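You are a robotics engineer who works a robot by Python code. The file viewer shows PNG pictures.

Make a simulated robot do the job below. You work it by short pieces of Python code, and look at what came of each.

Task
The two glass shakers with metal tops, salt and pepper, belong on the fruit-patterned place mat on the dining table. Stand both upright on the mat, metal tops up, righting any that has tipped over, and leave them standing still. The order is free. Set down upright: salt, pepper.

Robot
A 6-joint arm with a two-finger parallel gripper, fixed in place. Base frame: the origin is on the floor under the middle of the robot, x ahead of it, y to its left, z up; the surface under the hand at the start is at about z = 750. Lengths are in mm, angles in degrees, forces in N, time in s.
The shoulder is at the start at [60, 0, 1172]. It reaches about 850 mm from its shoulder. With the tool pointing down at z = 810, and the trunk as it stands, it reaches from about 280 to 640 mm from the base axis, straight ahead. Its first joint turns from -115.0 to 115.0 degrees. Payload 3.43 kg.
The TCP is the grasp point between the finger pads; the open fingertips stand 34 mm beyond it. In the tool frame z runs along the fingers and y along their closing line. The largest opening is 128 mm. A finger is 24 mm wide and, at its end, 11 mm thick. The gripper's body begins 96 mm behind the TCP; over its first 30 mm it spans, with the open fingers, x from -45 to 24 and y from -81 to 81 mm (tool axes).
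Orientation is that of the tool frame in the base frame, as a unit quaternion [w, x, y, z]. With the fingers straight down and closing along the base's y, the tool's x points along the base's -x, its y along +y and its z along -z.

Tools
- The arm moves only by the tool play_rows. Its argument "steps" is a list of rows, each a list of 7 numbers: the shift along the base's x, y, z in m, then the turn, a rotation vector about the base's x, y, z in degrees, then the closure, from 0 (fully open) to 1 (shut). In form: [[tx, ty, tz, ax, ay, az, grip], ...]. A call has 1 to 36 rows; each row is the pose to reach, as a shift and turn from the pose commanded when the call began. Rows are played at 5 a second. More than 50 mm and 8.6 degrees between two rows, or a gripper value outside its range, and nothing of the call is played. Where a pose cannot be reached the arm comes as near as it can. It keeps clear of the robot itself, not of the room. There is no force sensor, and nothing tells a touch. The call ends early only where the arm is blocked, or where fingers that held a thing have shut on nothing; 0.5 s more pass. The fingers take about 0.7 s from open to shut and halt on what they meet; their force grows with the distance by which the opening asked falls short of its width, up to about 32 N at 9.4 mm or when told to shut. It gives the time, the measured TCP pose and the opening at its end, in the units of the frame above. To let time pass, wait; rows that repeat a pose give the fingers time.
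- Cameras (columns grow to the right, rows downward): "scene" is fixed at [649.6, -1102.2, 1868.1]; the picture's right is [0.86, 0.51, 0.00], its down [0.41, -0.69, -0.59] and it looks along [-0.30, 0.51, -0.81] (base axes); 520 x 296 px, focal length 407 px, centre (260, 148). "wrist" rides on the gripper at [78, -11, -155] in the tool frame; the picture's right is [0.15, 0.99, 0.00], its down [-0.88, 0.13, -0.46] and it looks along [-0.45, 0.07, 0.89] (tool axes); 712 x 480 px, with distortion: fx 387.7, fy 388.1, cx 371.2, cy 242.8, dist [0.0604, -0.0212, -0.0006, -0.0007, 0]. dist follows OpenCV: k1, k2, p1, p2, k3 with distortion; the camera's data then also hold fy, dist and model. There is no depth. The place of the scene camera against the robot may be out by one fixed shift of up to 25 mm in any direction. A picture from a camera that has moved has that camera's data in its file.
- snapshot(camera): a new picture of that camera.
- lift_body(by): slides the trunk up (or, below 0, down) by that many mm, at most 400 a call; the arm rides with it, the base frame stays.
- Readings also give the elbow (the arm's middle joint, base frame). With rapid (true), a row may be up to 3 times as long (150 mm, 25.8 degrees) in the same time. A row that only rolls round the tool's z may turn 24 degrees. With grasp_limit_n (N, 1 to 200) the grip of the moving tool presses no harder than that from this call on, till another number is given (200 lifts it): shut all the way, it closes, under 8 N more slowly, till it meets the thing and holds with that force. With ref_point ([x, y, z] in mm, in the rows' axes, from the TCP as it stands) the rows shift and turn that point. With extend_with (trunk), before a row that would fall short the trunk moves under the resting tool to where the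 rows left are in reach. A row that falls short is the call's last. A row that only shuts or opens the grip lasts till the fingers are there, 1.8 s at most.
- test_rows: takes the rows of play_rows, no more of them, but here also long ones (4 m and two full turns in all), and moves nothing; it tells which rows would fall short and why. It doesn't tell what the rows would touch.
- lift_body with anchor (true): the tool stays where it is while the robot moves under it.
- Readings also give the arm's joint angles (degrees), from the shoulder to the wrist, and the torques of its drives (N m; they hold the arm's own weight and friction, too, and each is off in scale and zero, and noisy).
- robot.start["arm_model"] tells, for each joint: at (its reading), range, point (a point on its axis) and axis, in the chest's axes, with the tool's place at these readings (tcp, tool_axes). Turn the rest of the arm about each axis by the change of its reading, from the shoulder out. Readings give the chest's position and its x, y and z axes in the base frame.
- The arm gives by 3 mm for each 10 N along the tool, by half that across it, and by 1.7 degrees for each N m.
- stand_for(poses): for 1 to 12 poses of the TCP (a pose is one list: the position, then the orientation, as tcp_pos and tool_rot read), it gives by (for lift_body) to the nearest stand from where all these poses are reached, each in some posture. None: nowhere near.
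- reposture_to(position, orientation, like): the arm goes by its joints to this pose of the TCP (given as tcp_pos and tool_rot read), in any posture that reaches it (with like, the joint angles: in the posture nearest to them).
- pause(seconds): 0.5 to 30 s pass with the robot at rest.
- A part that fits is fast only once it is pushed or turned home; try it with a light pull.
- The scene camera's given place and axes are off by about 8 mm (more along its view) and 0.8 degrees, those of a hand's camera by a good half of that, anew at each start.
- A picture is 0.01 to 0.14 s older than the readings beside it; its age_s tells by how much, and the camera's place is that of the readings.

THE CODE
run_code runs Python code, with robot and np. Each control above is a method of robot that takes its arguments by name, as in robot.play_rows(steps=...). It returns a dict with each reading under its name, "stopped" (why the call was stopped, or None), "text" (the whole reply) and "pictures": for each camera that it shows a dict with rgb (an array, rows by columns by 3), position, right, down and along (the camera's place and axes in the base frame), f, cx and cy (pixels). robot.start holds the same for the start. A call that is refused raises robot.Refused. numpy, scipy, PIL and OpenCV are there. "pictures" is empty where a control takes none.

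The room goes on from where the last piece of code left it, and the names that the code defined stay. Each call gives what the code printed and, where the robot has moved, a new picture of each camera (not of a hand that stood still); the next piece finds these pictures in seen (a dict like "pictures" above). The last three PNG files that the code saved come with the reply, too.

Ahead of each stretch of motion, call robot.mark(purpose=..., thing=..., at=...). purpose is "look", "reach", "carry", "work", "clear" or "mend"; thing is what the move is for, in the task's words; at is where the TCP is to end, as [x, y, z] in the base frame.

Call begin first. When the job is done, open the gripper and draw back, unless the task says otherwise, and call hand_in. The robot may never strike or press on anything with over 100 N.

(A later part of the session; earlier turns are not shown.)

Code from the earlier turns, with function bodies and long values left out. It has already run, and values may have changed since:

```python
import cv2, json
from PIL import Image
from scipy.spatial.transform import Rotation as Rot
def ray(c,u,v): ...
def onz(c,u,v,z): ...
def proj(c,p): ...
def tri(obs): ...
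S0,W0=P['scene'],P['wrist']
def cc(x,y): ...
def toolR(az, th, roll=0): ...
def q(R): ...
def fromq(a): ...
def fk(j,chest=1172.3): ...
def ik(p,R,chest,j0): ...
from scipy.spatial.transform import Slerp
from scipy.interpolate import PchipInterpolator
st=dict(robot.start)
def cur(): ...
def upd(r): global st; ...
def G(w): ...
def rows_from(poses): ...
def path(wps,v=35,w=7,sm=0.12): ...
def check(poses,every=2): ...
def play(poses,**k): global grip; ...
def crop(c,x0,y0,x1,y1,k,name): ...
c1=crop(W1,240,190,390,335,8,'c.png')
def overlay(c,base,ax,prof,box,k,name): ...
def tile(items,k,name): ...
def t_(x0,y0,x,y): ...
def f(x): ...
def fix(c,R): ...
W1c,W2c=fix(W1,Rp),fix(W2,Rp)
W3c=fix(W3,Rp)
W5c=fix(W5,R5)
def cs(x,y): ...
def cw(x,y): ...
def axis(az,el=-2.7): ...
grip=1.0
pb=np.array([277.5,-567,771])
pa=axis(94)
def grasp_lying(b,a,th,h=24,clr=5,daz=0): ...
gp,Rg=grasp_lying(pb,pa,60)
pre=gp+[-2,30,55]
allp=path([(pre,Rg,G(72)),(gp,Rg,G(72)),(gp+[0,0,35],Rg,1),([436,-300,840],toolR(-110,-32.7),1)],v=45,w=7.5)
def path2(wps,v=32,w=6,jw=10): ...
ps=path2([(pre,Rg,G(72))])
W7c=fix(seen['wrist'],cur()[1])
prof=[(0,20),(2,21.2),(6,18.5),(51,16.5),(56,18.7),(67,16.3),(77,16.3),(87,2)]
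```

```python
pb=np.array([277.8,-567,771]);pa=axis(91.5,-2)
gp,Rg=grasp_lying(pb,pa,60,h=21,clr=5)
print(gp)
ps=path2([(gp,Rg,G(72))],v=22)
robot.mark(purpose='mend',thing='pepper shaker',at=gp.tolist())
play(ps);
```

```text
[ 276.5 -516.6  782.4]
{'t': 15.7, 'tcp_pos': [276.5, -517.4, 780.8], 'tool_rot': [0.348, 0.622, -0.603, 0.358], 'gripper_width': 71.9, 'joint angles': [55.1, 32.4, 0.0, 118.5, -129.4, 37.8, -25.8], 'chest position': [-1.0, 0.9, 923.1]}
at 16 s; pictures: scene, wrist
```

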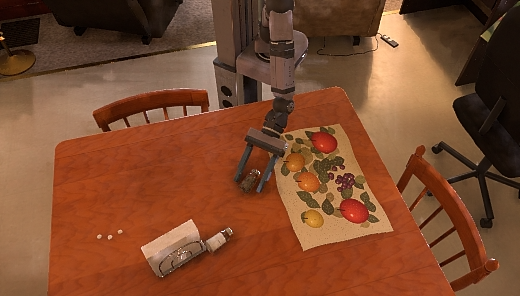

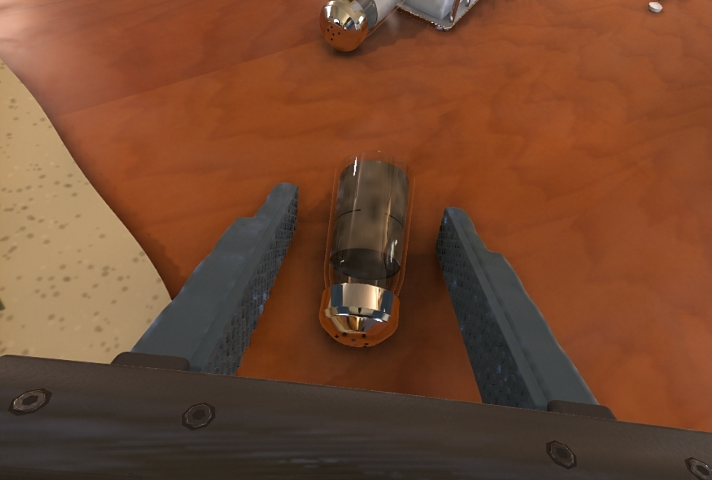

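```python
W8c=fix(seen['wrist'],cur()[1])
robot.mark(purpose='mend',thing='pepper shaker',at=(gp+[0,0,25]).tolist())
upd(robot.play_rows(steps=[[0,0,0,0,0,0,1]],grasp_limit_n=200));grip=1.0
pG,RG=cur()
W9c=fix(robot.snapshot(camera='wrist')['pictures']['wrist'],RG)
if 33<st['gripper_width']<44:
    play(path2([(pG+[0,0,25],RG,1)],v=15))
    W10c=fix(robot.snapshot(camera='wrist')['pictures']['wrist'],cur()[1])
def side(cs_,name,box=(295,135,445,365),k=3):
    x0,y0,x1,y1=box;I=np.clip(np.hstack([c['rgb'][y0:y1,x0:x1] for c in cs_])*1.4,0,255).astype(np.uint8)
    Image.fromarray(I).resize((I.shape[1]*k,I.shape[0]*k),Image.BICUBIC).save(name)
side([W8c,W9c,W10c],'c.png')
```

```text
{'t': 16.6, 'tcp_pos': [276.5, -517.4, 780.7], 'tool_rot': [0.348, 0.622, -0.603, 0.357], 'gripper_width': 38.7, 'joint angles': [55.2, 32.3, 0.0, 118.5, -129.4, 37.7, -25.9], 'chest position': [-0.9, 0.8, 923.1]}
{'t': 17.8, 'tcp_pos': [276.2, -517.0, 806.6], 'tool_rot': [0.348, 0.622, -0.603, 0.357], 'gripper_width': 38.7, 'joint angles': [55.2, 28.4, 0.0, 118.6, -125.2, 35.3, -31.1], 'chest position': [-0.9, 0.8, 923.1]}
at 18 s; pictures: scene, wrist, c.png
```

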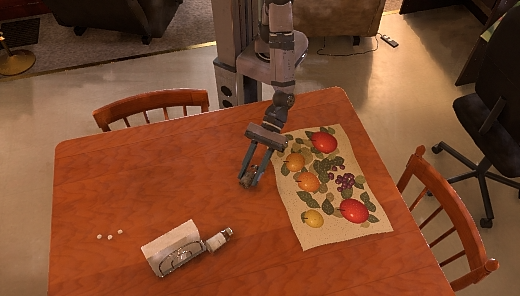

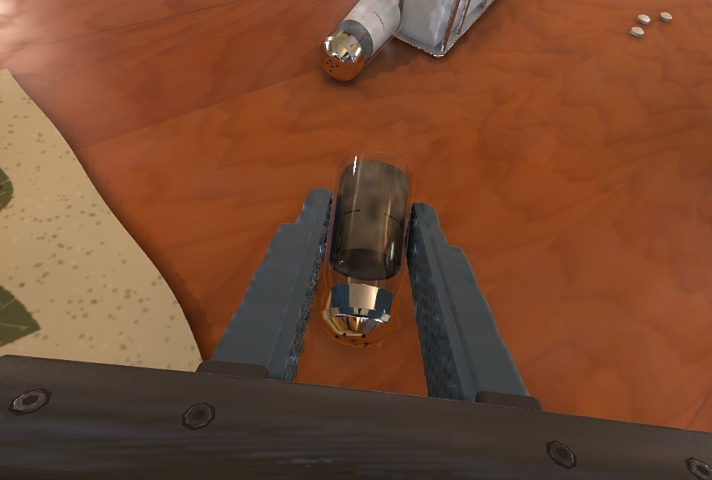

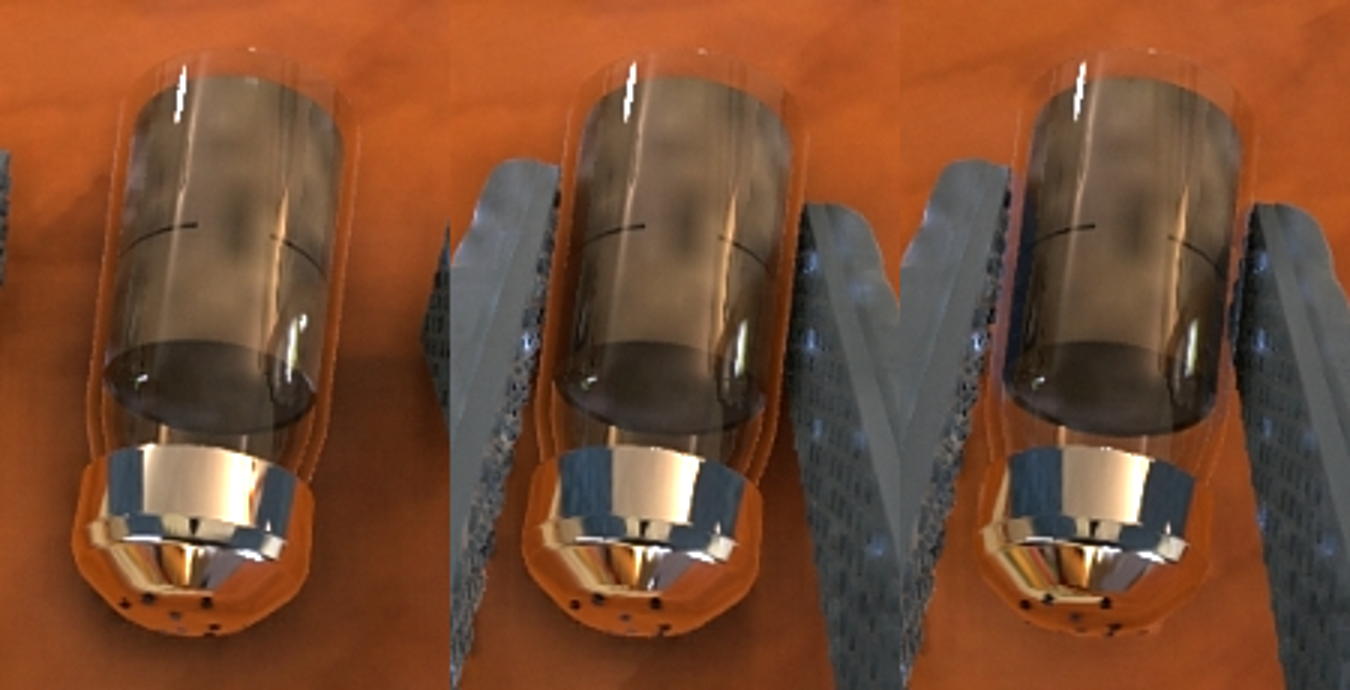

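```python
hb=RG.inv().apply(pb-pG);ha=RG.inv().apply(pa);print(hb,np.round(ha,3).tolist())
def upright(az,ha):
    th=np.degrees(np.arctan2(ha[0],-ha[2]));R=toolR(az,th);a=R.apply(ha)
    return Rot.from_rotvec(np.cross(a,[0,0,1]))*R,th
RP,th=upright(-110,ha);print(th)
tgtP=np.array([440,-292,752.])
hov=tgtP+[0,0,18]-RP.apply(hb)
p,R=cur();sl=Slerp([0,1],Rot.concatenate([R,RP]))
m1=p+(hov-p)*.35;m1[2]=828
m2=p+(hov-p)*.8;m2[2]=829
ps=path2([(m1,sl(.35),1),(m2,sl(.8),1),(hov,RP,1)],v=25,w=5.5,jw=10)
def low(p,R):
    a=R.apply(ha);return round((p+R.apply(hb))[2]-21*np.hypot(a[0],a[1]))
print(len(ps),[low(p,R) for p,R,g in ps]);check(ps,4)
t=robot.test_rows(steps=rows_from(ps))['text']
if 'every row' in t and min(low(p,R) for p,R,g in ps)>763:
    robot.mark(purpose='carry',thing='pepper shaker',at=(hov-[0,0,18]).tolist())
    play(ps)
```

```text
[16.5  0.1 47.8] [-0.532, -0.004, -0.847]
-32.1598182870877
23 [776, 776, 777, 777, 777, 778, 778, 778, 777, 777, 775, 773, 771, 770, 770, 770, 771, 772, 773, 772, 771, 770, 770]
0 [ 278.7 -513.7  807.9] [  54.6   27.6    0.   118.2 -121.5   33.8  -34.1] 0.0
4 [ 298.3 -487.4  818.2] [ 52.2  23.    0.  113.2 -84.2  26.2 -66.9] 0.0
8 [ 318.7 -460.1  826. ] [  50.9   21.7    0.   105.7  -44.4   30.7 -101.7] 0.0
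12 [ 353.7 -413.1  828.5] [  50.5   25.8    0.    91.   -10.8   50.1 -125.1] 0.0
16 [ 390.9 -363.2  829. ] [  51.4   34.5    0.    75.5    7.8   71.  -129.9] 0.0
20 [ 428.2 -313.3  822.5] [  52.3   45.1    0.    63.4   23.4   87.  -127.9] 0.0
22 [ 436.1 -302.7  819.2] [  52.4   47.5    0.    61.7   26.8   89.4 -127.2] 0.0
every row is in reach
{'t': 23.0, 'tcp_pos': [435.8, -303.0, 819.4], 'tool_rot': [0.228, -0.55, 0.788, 0.155], 'gripper_width': 39.1, 'joint angles': [52.5, 47.2, 0.0, 62.1, 26.9, 89.1, -127.2], 'chest position': [-0.8, 0.7, 923.1]}
at 23 s; pictures: scene, wrist
```

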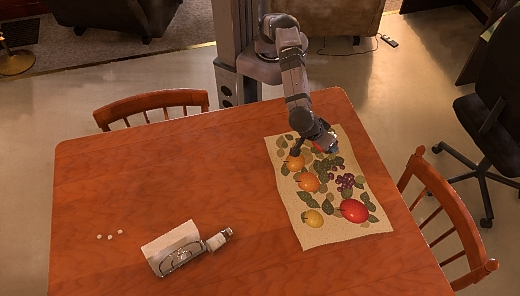

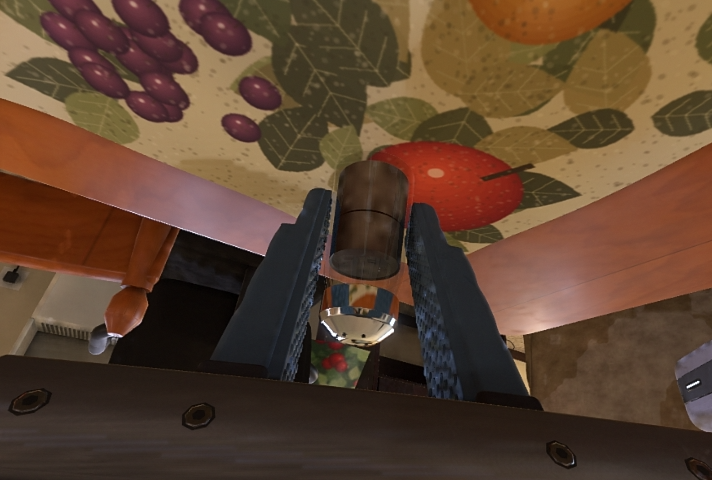

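```python
p,R=cur();W11c=fix(seen['wrist'],R);W0c=fix(W0,fromq(robot.start['tool_rot']))
side([W10c,W11c],'c.png',k=4)
ca=crop(W0,330,300,480,400,8,'d.png')
print(tri([(W0c,433.5,358.5),(W11c,435.5,173)]),tri([(W0c,439.5,345),(W11c,483,179)]),tri([(W0c,440,334),(W11c,533,165)]))
print('base',p+R.apply(hb),np.round(R.apply(ha),3).tolist())
def ortho(c,z,x0,y0,n=240,s=1.):
    X,Y=np.meshgrid(x0+np.arange(n)*s,y0+np.arange(n)*s);Q=np.c_[X.ravel(),Y.ravel(),np.full(n*n,z)]-c['position']
    Q=np.c_[Q@c['right'],Q@c['down'],Q@c['along']];K=np.array([[c['f'],0,c['cx']],[0,c['fy'],c['cy']],[0,0,1]])
    uv=cv2.projectPoints(Q,np.zeros(3),np.zeros(3),K,np.array(c['dist']))[0].reshape(n,n,2).astype(np.float32)
    return cv2.remap(c['rgb'],uv[...,0],uv[...,1],cv2.INTER_LINEAR)
Image.fromarray(np.hstack([ortho(c,752,290,-420) for c in (W0c,W11c)])).resize((1440,720)).save('e.png')
```

```text
(array([ 411.1, -270.6,  752.6]), [1.8, 1.8]) (array([ 383.6, -264.2,  751.3]), [1.1, 1.1]) (array([ 358.5, -269.7,  750.8]), [0.2, 0.2])
base [ 439.9 -292.5  770.1] [-0.002, 0.003, 1.0]
at 23 s; pictures: c.png, d.png, e.png
```

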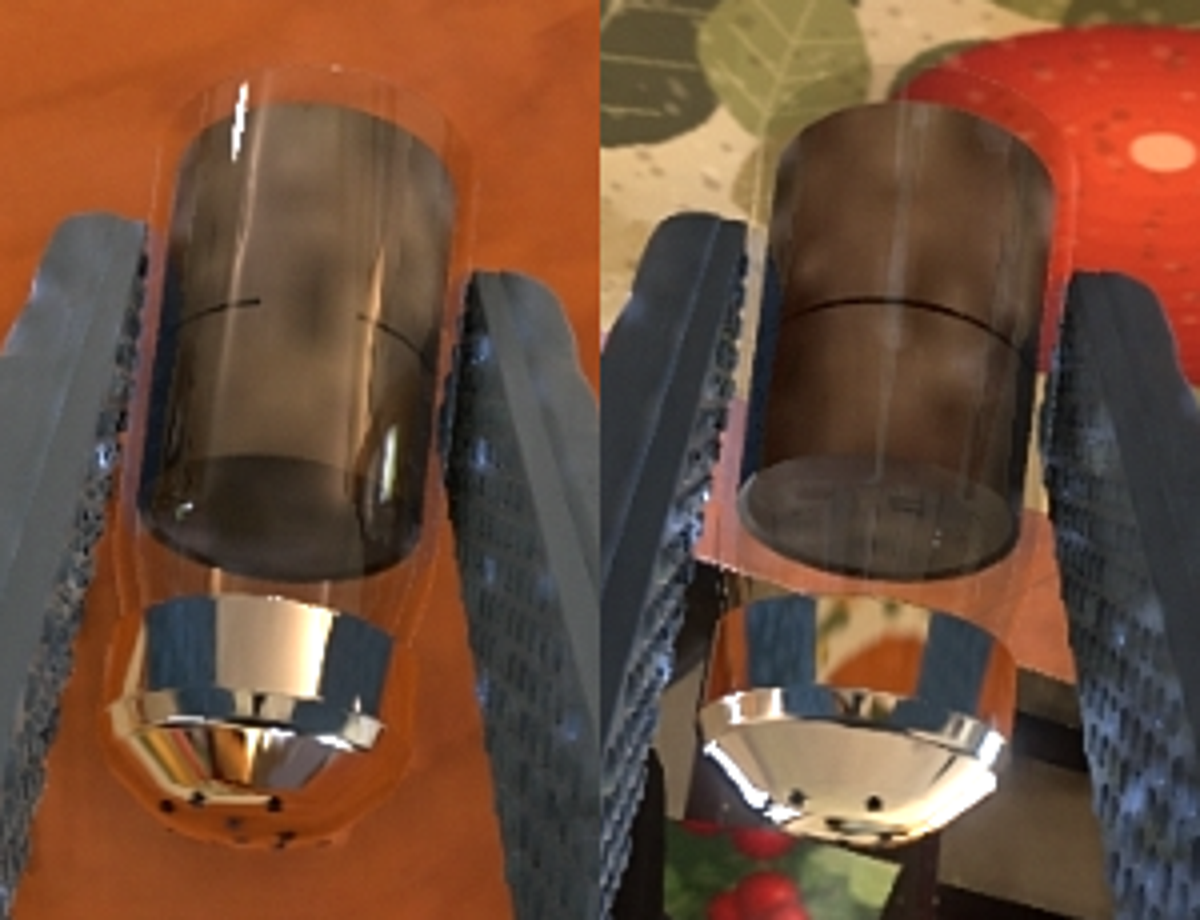

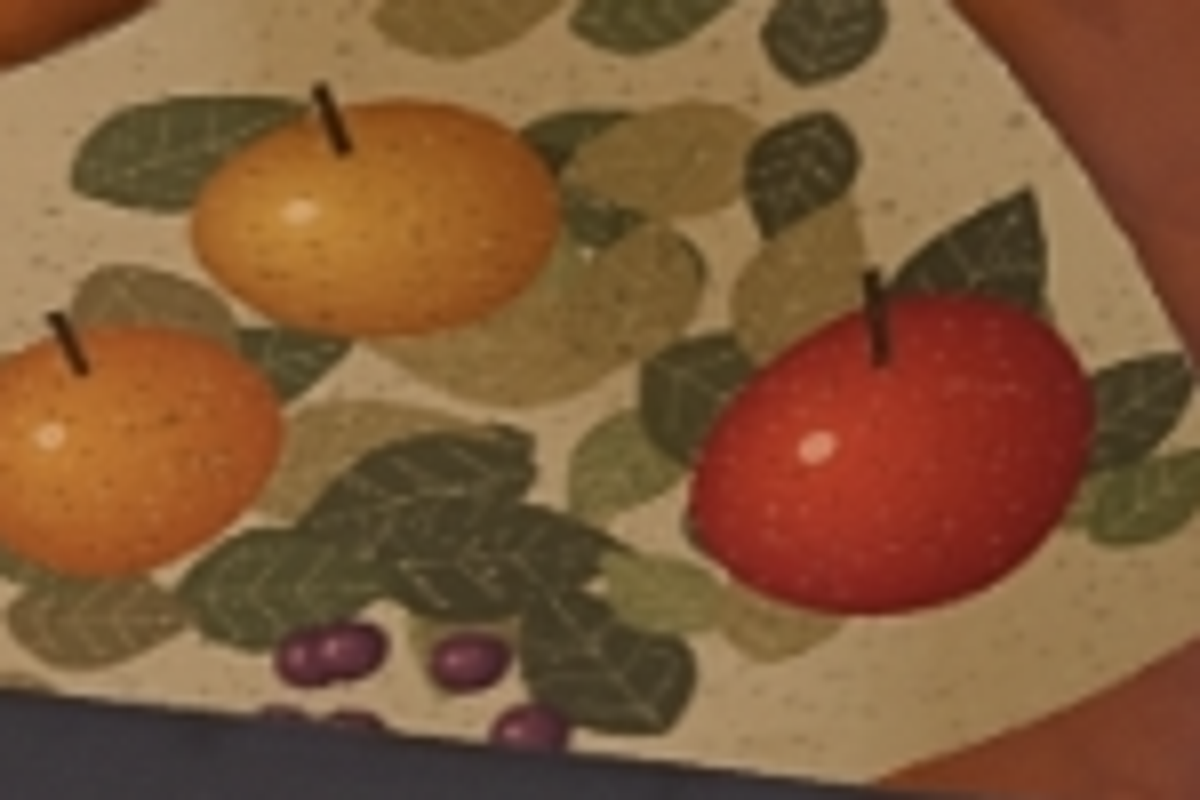

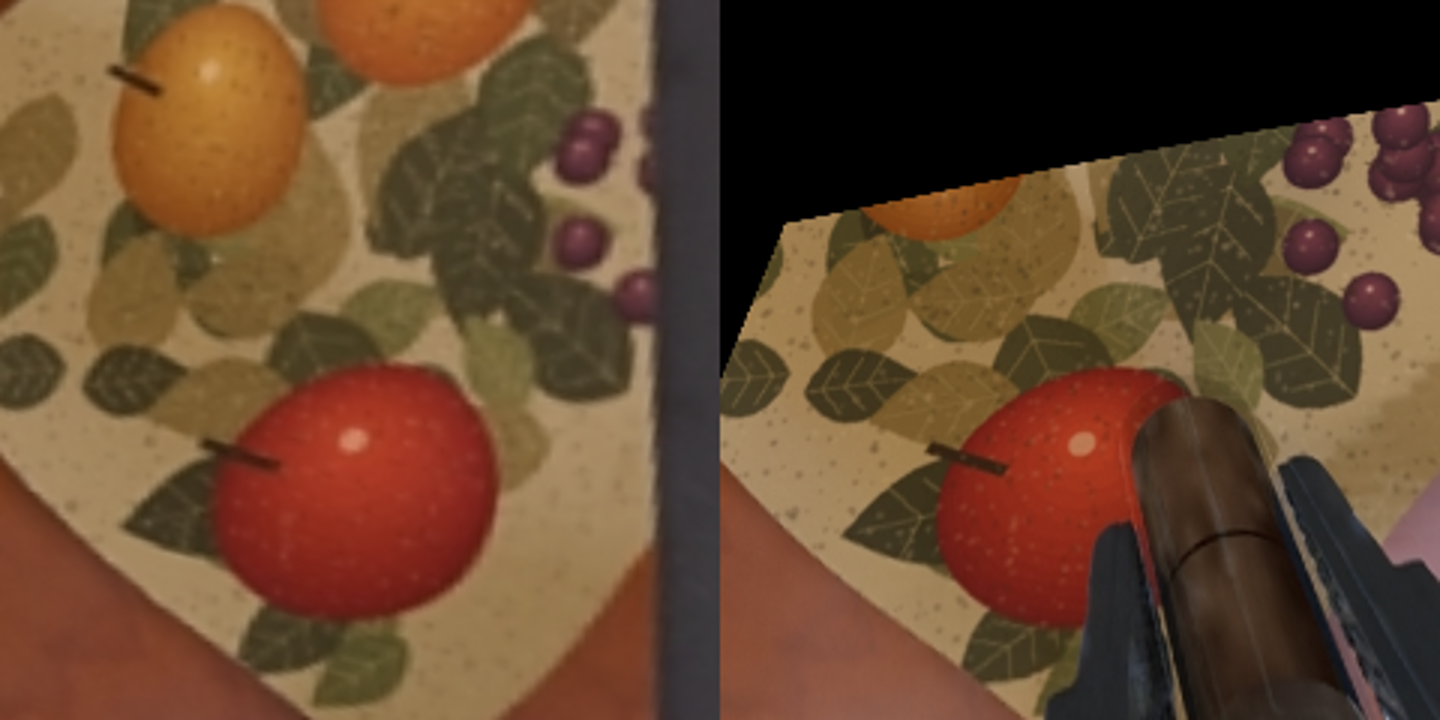

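```python
print(st['joint torques'])
p,R=cur()
robot.mark(purpose='carry',thing='pepper shaker',at=(p-[0,0,18.5]).tolist())
upd(robot.play_rows(steps=[[0,0,-d/1000,0,0,0,1] for d in (5,11,15,17.3,18.5)]))
print(st['joint torques'])
p,R=cur();print('base',p+R.apply(hb))
W12c=fix(robot.snapshot(camera='wrist')['pictures']['wrist'],R)
side([W11c,W12c],'c.png',k=4)
```

```text
[-1.12, -16.8, 0.36, -5.1, 0.62, 0.87, -0.01]
{'t': 24.2, 'tcp_pos': [437.0, -303.6, 803.5], 'tool_rot': [0.23, -0.55, 0.787, 0.157], 'gripper_width': 39.1, 'joint angles': [52.6, 48.4, 0.0, 63.2, 27.1, 87.1, -128.4], 'chest position': [-0.6, -1.0, 921.2]}
[-0.36, -15.16, 0.14, -4.08, 0.29, 0.33, -0.15]
base [ 441.1 -292.8  754.3]
at 24 s; pictures: scene, wrist, c.png
```

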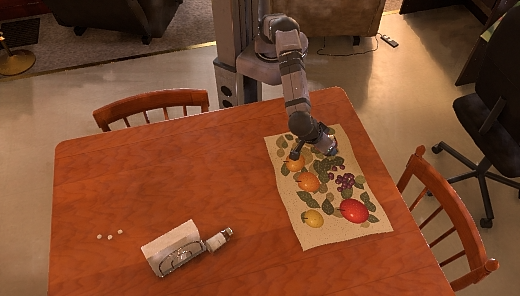

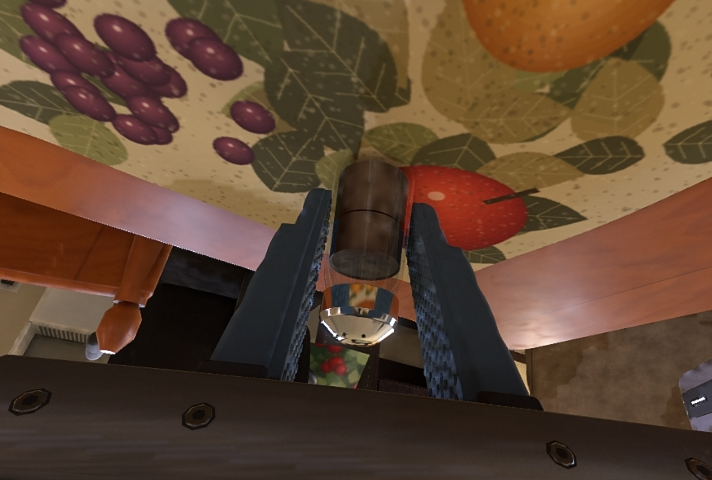

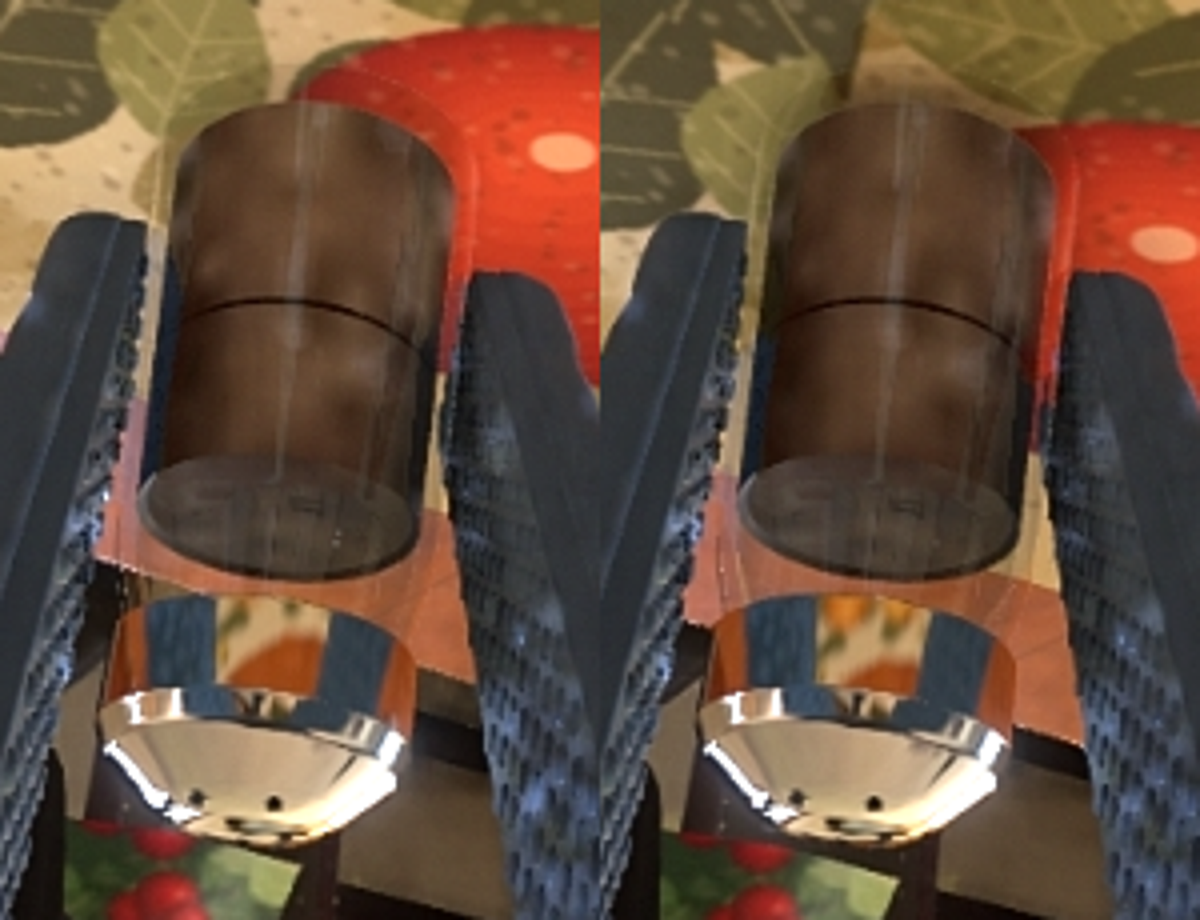

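```python
p,R=cur()
robot.mark(purpose='clear',thing='pepper shaker',at=p.tolist())
upd(robot.play_rows(steps=[[0,0,0,0,0,0,G(w)] for w in (36,44,56,72)]));grip=G(72)
print(st['joint torques'])
W13c=fix(robot.snapshot(camera='wrist')['pictures']['wrist'],cur()[1])
side([W12c,W13c],'c.png',k=4)
```

```text
{'t': 25.6, 'tcp_pos': [437.3, -304.1, 800.4], 'tool_rot': [0.228, -0.55, 0.787, 0.157], 'gripper_width': 71.9, 'joint angles': [52.5, 48.6, 0.0, 63.3, 27.0, 86.8, -128.5], 'chest position': [-0.4, -1.1, 921.1]}
[-0.7, -17.04, 0.36, -4.58, 0.56, 0.66, -0.12]
at 26 s; pictures: scene, wrist, c.png
```

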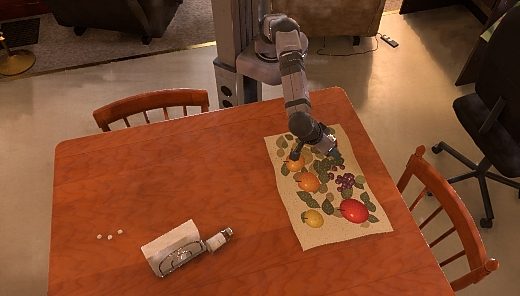

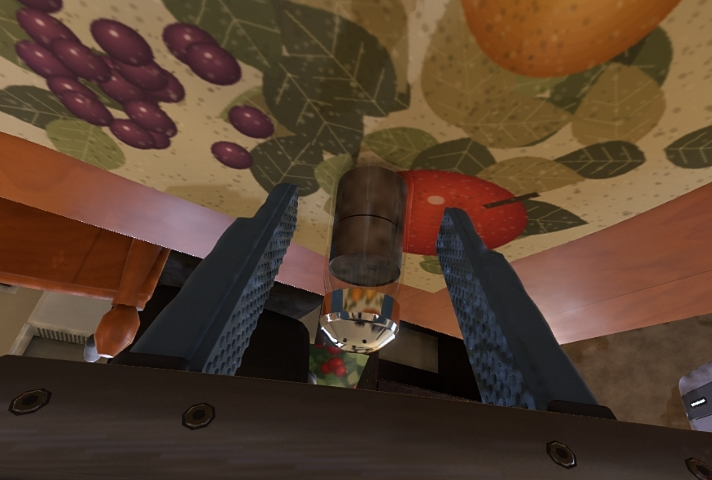

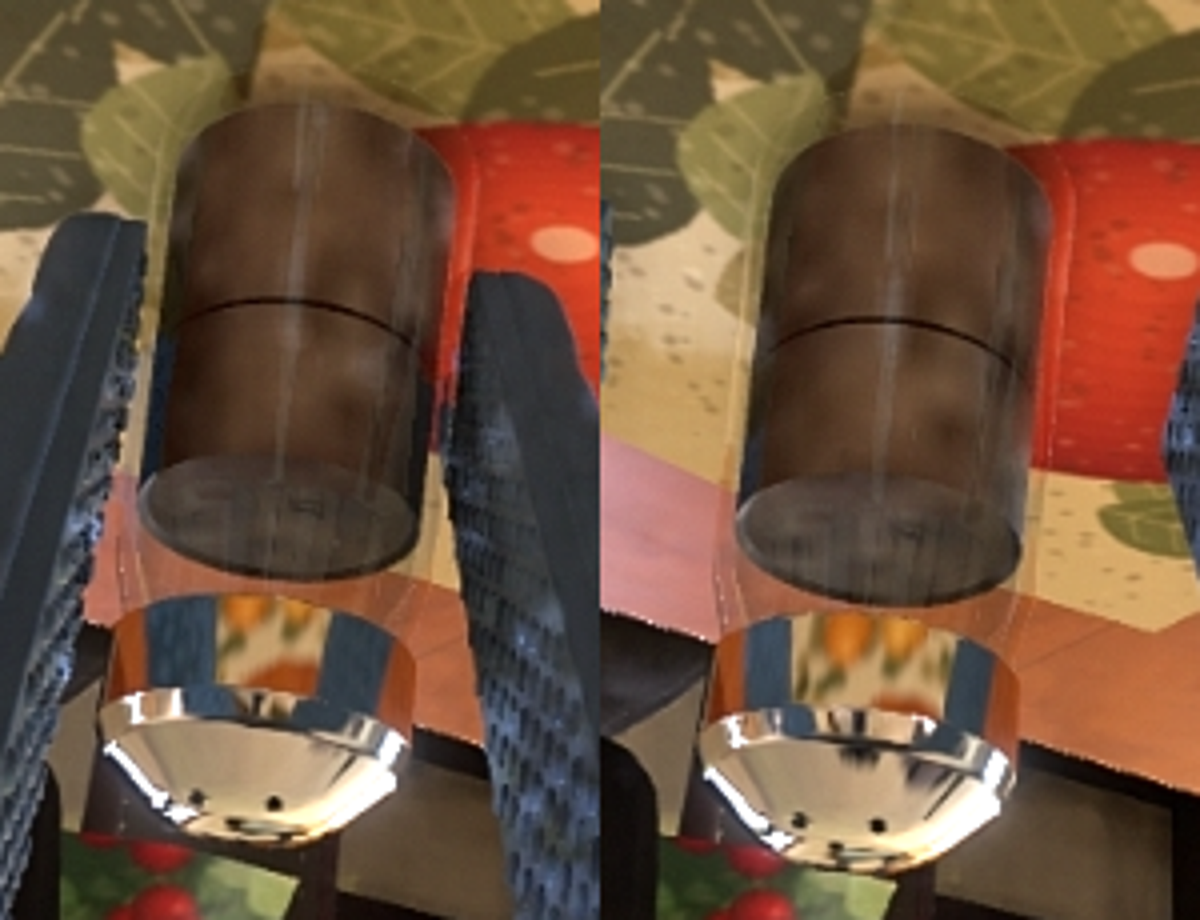

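```python
prof=[(0,19.5),(2,20.6),(5,18.2),(50,16.6),(56,18.7),(66,16.5),(76,16.5),(87,2)]
sa=axis(69.5,-2);sb=np.array([306.4,-730.4,768.8])-50*sa;print(sb)
overlay(W3c,[sb],[sa],prof,(95,105,275,305),5,'c.png')
overlay(W5c,[sb],[sa],prof,(405,70,515,190),8,'d.png')
for th in (62,66,70):
  for h in (22,28):
    for daz in (0,3):
        g_,R_=grasp_lying(sb,sa,th,h=h,clr=4.5,daz=daz)
        j,e=ik(g_,R_,922,[57,78,0,30,-70,47,-80])
        print(th,h,daz,g_,j,e,robot.test_rows(steps=rows_from([(g_,R_,grip)]))['text'])
```

```text
[ 288.9 -777.2  770.5]
62 22 0 [ 307.1 -728.5  781.1] [  58.2   85.6    0.    13.3  -61.5   51.8 -100.6] 8.4 would fall short: row 1 (row 1: the arm is stretched; short by 21.0 mm and 4.0 degrees; no clear posture reaches the last pose from here; it does with the tool turned by [-5.0, -13.0, 26.0] degrees about the base axes; with extend_with the robot looks for a place from which the rows are in reach)
62 22 3 [ 305.6 -728.   781.1] [  58.9   85.5    0.    13.3  -60.5   49.6 -103. ] 0.0 every row is in reach
62 28 0 [ 309.2 -722.9  781.1] [  57.7   85.5    0.    13.3  -61.6   52.6 -100.4] 5.4 would fall short: row 1 (row 1: the arm is stretched; short by 11.0 mm and 2.0 degrees; no clear posture reaches the last pose from here; it does with the tool turned by [-5.0, -13.0, 26.0] degrees about the base axes; with extend_with the robot looks for a place from which the rows are in reach)
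62 28 3 [ 307.7 -722.4  781.1] [ 58.4  79.1   0.   26.  -65.6  47.1 -95.3] 0.0 every row is in reach
66 22 0 [ 307.5 -727.5  779.3] [ 57.5  87.2   0.   13.3 -67.7  51.5 -95.4] 4.8 would fall short: row 1 (row 1: the arm is stretched; short by 9.0 mm and 2.0 degrees; no clear posture reaches the last pose from here; it does with the tool turned by [-4.0, -11.0, 27.0] degrees about the base axes; with extend_with the robot looks for a place from which the rows are in reach)
66 22 3 [ 305.9 -727.   779.3] [ 58.2  79.9   0.   27.7 -73.3  46.3 -88.1] 0.0 every row is in reach
66 28 0 [ 309.6 -721.9  779.3] [ 57.   87.2   0.   13.3 -67.7  52.3 -95.2] 1.9 every row is in reach
66 28 3 [ 308.  -721.4  779.3] [ 57.8  77.5   0.   32.5 -75.5  46.1 -84.8] 0.0 every row is in reach
70 22 0 [ 307.8 -726.7  777.4] [ 56.9  88.9   0.   13.3 -74.1  51.6 -90. ] 2.4 every row is in reach
70 22 3 [ 306.2 -726.1  777.4] [ 57.7  79.5   0.   32.1 -82.4  46.4 -78.9] 0.0 every row is in reach
70 28 0 [ 309.9 -721.1  777.4] [ 56.4  86.2   0.   18.6 -76.   51.7 -86.6] 0.0 every row is in reach
70 28 3 [ 308.3 -720.5  777.4] [ 57.2  77.6   0.   35.9 -84.1  46.6 -76.2] 0.0 every row is in reach
at 26 s; pictures: scene, wrist, c.png, d.png
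```

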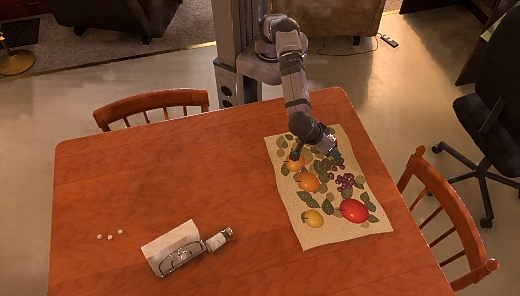

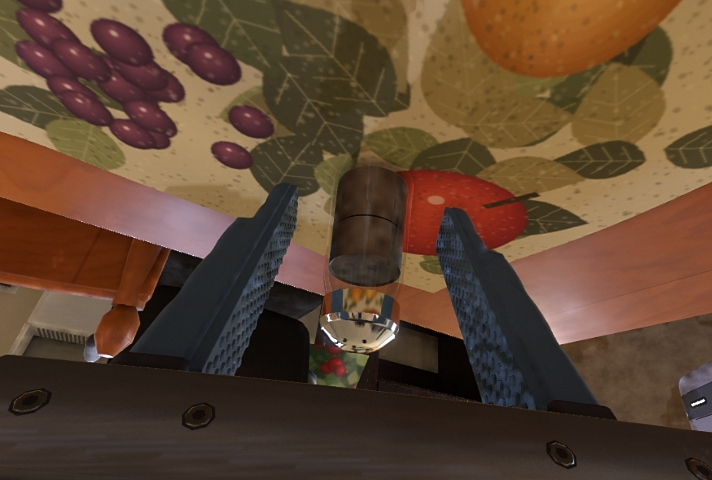

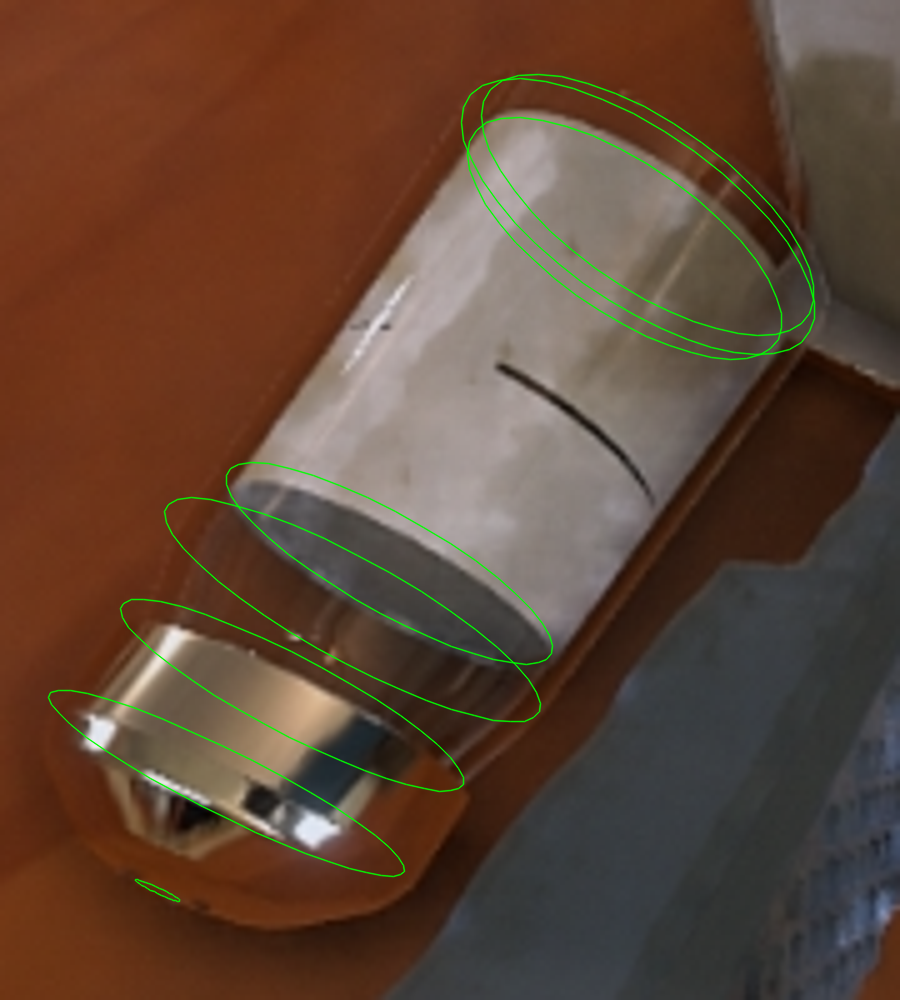

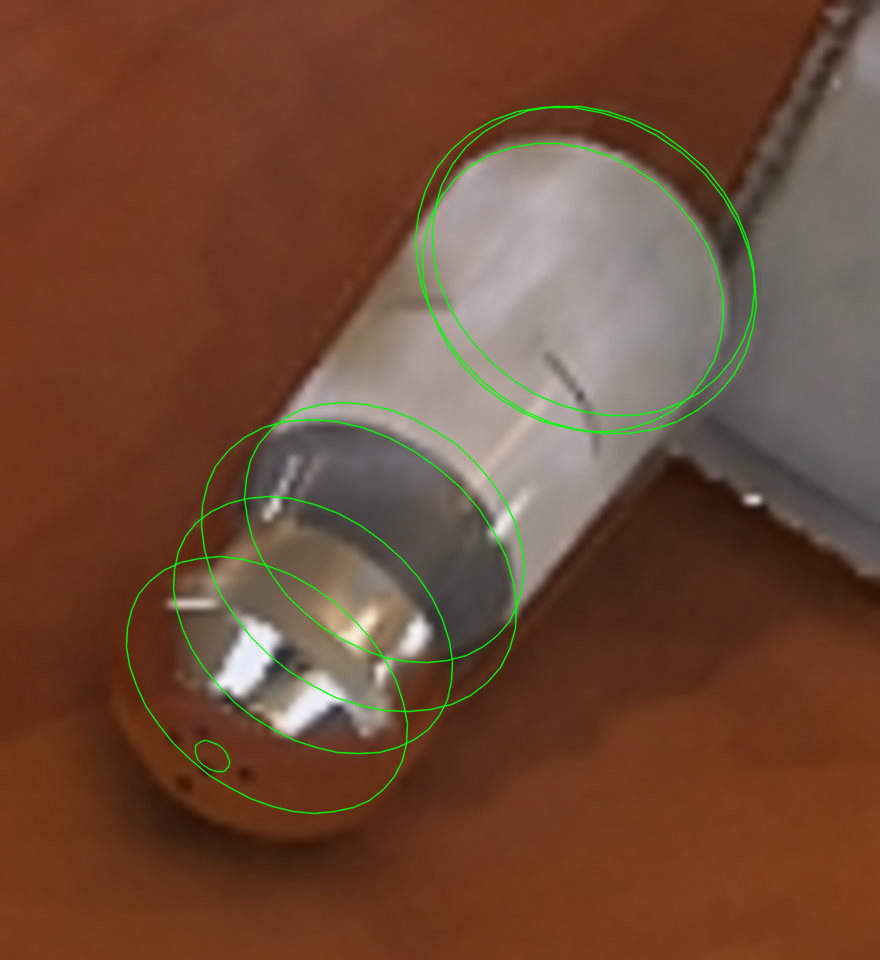

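```python
sb=np.array([288,-777,770.3]);sa=axis(70,-2)
gs,Rs=grasp_lying(sb,sa,68,h=25,clr=4.5,daz=2)
pre=gs+50*axis(72,0)+[0,0,42]
p,R=cur()
w1=p+[-21,-58,58]
ps=path2([(w1,R,G(72)),(pre,Rs,G(64))],v=35,w=7,jw=12)
print(len(ps));check(ps,3)
if 'every row' in robot.test_rows(steps=rows_from(ps))['text']:
    robot.mark(purpose='reach',thing='salt shaker',at=pre.tolist())
    play(ps)
```

```text
20
0 [ 434.6 -311.3  809.2] [  53.1   49.4    0.    59.8   26.7   89.6 -127.7] 0.0
3 [ 415.7 -363.9  858.4] [  57.6   59.5    0.    31.3   26.1  107.7 -123.5] 0.0
6 [ 393.8 -430.   858.1] [  56.5   58.5    0.    27.3    9.7  100.7 -125.6] 0.0
9 [ 372.9 -494.9  855.8] [  54.9   52.6    0.    38.3   -6.7   83.6 -125.1] 0.0
12 [ 353.6 -558.3  849.8] [  53.3   49.4    0.    50.5  -25.7   64.7 -116.4] 0.0
15 [ 336.1 -619.7  838.3] [ 52.7  52.3   0.   58.  -52.9  51.  -96.3] 0.0
18 [ 322.9 -671.1  822.2] [ 53.6  61.5   0.   56.1 -81.6  48.8 -73.2] 0.0
19 [ 321.7 -676.   820.4] [ 53.7  62.8   0.   55.3 -84.2  49.2 -71.3] 0.0
every row is in reach
{'t': 30.0, 'tcp_pos': [320.1, -676.0, 820.3], 'tool_rot': [-0.453, -0.487, 0.671, -0.328], 'gripper_width': 62.9, 'joint angles': [53.8, 62.5, 0.0, 56.0, -84.7, 49.0, -70.8], 'chest position': [-0.4, -1.1, 921.1]}
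at 30 s; pictures: scene, wrist
```

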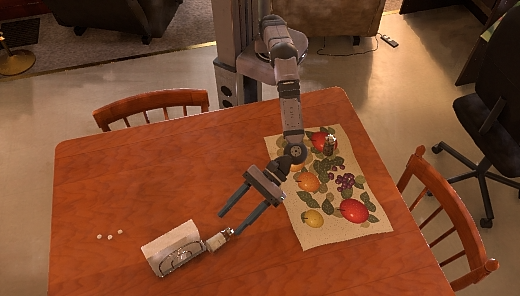

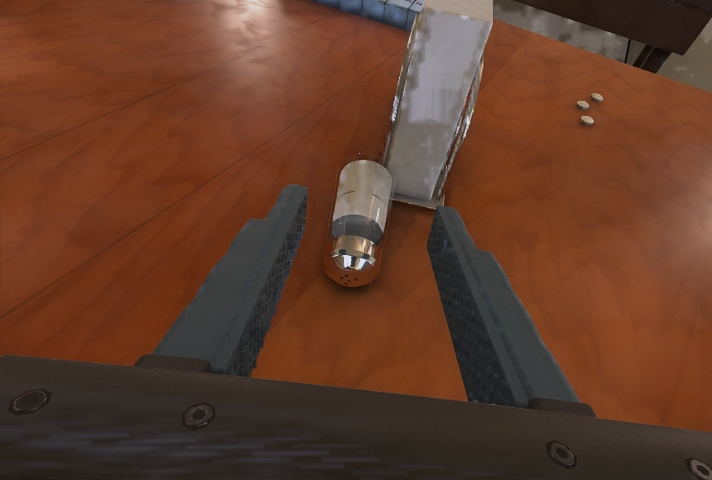

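```python
W14c=fix(seen['wrist'],cur()[1])
overlay(W14c,[sb],[sa],prof,(305,140,455,300),7,'c.png')
h1=onz(W14c,441,209,752);h2=onz(W14c,396,201,752);print(h1,h2)
n=np.cross(h2-h1,[0,0,1]);n/=np.linalg.norm(n);n*=np.sign(n[1])
for y in (20,31,43): print(y,(gs+Rs.apply([12,y,34])-h1)@n,(gs+Rs.apply([12,-y,34])-h1)@n)
print('foot',(sb-h1)@n)
```

```text
[ 233.6 -757.4  752. ] [ 265.7 -769.7  752. ]
20 20.64138015467066 22.76772733764332
31 20.056634679353206 23.352472812960773
43 19.41873052446144 23.99037696785255
foot 1.2128792403612902
at 30 s; pictures: c.png
```

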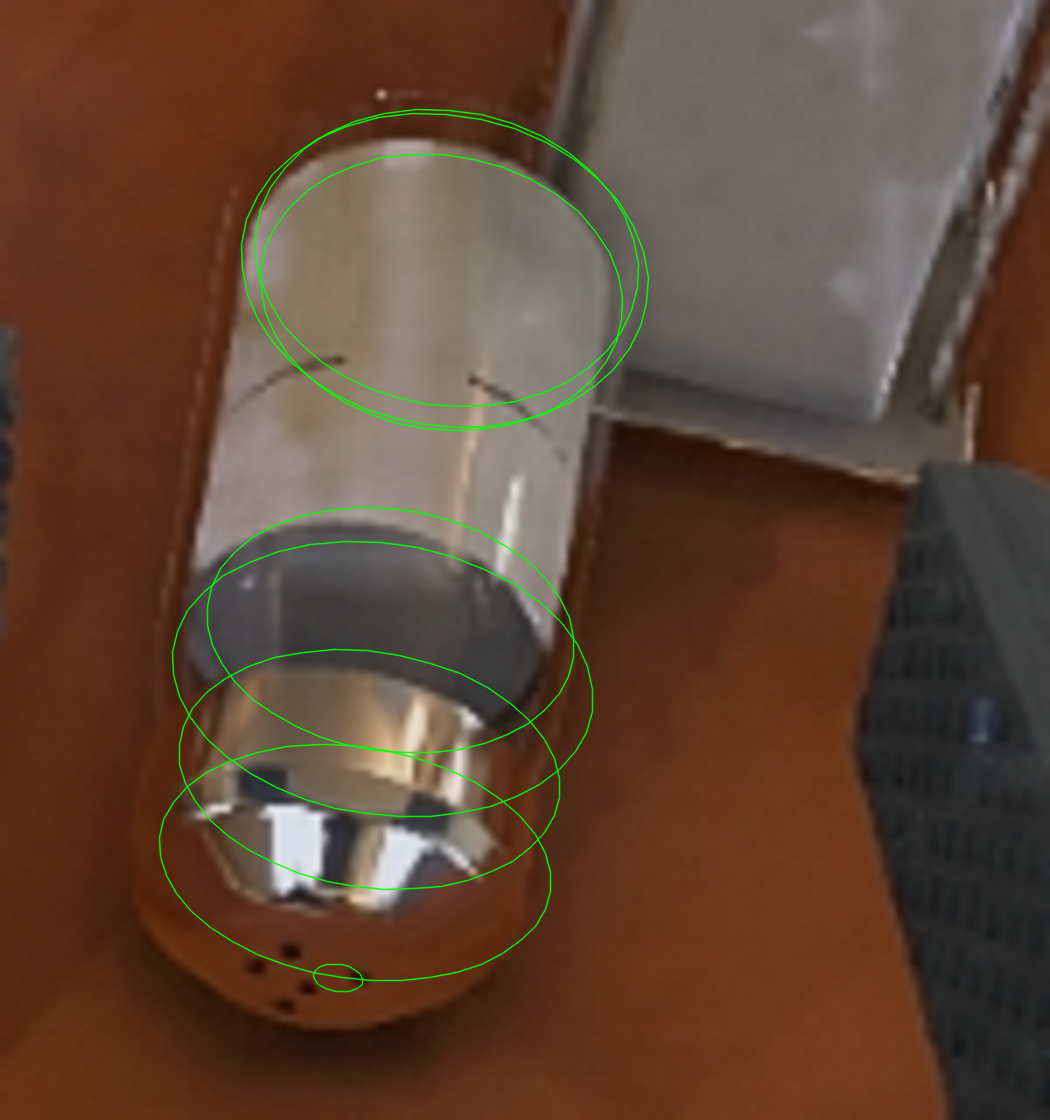

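```python
sb=np.array([289,-777.7,770.3]);sa=axis(69.4,-2)
gs,Rs=grasp_lying(sb,sa,68,h=25,clr=5,daz=2.4)
ps=path2([(gs,Rs,G(64))],v=20,jw=7)
check(ps)
if 'every row' in robot.test_rows(steps=rows_from(ps))['text']:
    robot.mark(purpose='reach',thing='salt shaker',at=gs.tolist())
    play(ps);print(st['joint torques'])
```

```text
0 [ 319.  -680.2  816.7] [ 54.2  63.8   0.   54.1 -84.2  48.9 -71.7] 0.0
2 [ 313.6 -701.2  798.7] [ 55.8  70.1   0.   45.1 -82.3  47.8 -75.5] 0.0
4 [ 309.  -719.2  783.3] [ 57.2  77.2   0.   33.7 -78.9  47.3 -81.3] 0.0
6 [ 307.6 -724.4  778.9] [ 57.5  80.    0.   28.9 -77.1  47.4 -84.1] 0.0
every row is in reach
{'t': 31.6, 'tcp_pos': [307.6, -723.7, 778.5], 'tool_rot': [-0.452, -0.488, 0.671, -0.328], 'gripper_width': 62.9, 'joint angles': [57.6, 79.8, 0.0, 29.7, -77.5, 47.0, -83.6], 'chest position': [-0.4, -1.1, 921.1]}
[-0.46, -21.35, 0.73, -5.5, -0.9, 0.37, -0.1]
at 32 s; pictures: scene, wrist
```

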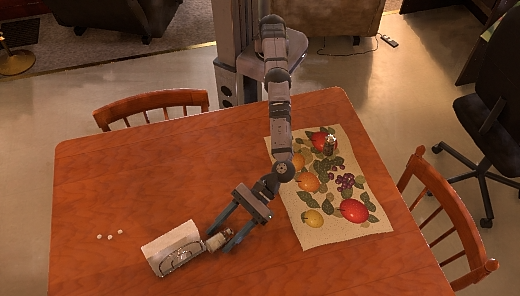

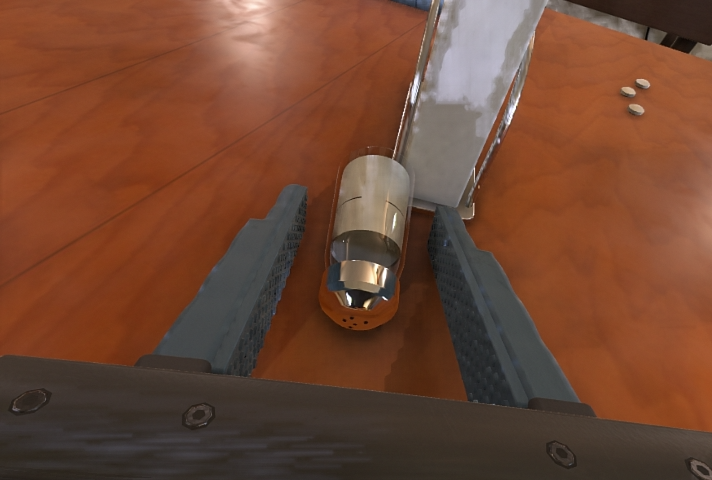

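```python
W15c=fix(seen['wrist'],cur()[1])
robot.mark(purpose='reach',thing='salt shaker',at=gs.tolist())
upd(robot.play_rows(steps=[[0,0,0,0,0,0,1]]));grip=1.0
pS,RS=cur()
W16c=fix(robot.snapshot(camera='wrist')['pictures']['wrist'],RS)
if 33<st['gripper_width']<44:
    l=pS+28*axis(72,0)+[0,0,26]
    robot.mark(purpose='carry',thing='salt shaker',at=l.tolist())
    play(path2([(l,RS,1)],v=18,jw=8))
    W17c=fix(robot.snapshot(camera='wrist')['pictures']['wrist'],cur()[1])
    side([W15c,W16c,W17c],'c.png')
    overlay(W16c,[sb],[sa],prof,(295,130,445,345),5,'d.png')
```

```text
{'t': 32.7, 'tcp_pos': [307.2, -723.6, 778.6], 'tool_rot': [-0.451, -0.487, 0.671, -0.332], 'gripper_width': 38.3, 'joint angles': [57.6, 79.3, 0.0, 30.9, -78.4, 46.7, -82.2], 'chest position': [-0.4, -1.1, 921.1]}
{'t': 34.0, 'tcp_pos': [316.1, -698.0, 805.6], 'tool_rot': [-0.451, -0.487, 0.67, -0.332], 'gripper_width': 38.3, 'joint angles': [55.4, 68.8, 0.0, 46.8, -83.0, 47.8, -74.4], 'chest position': [-0.4, -1.2, 921.1]}
at 34 s; pictures: scene, wrist, c.png, d.png
```

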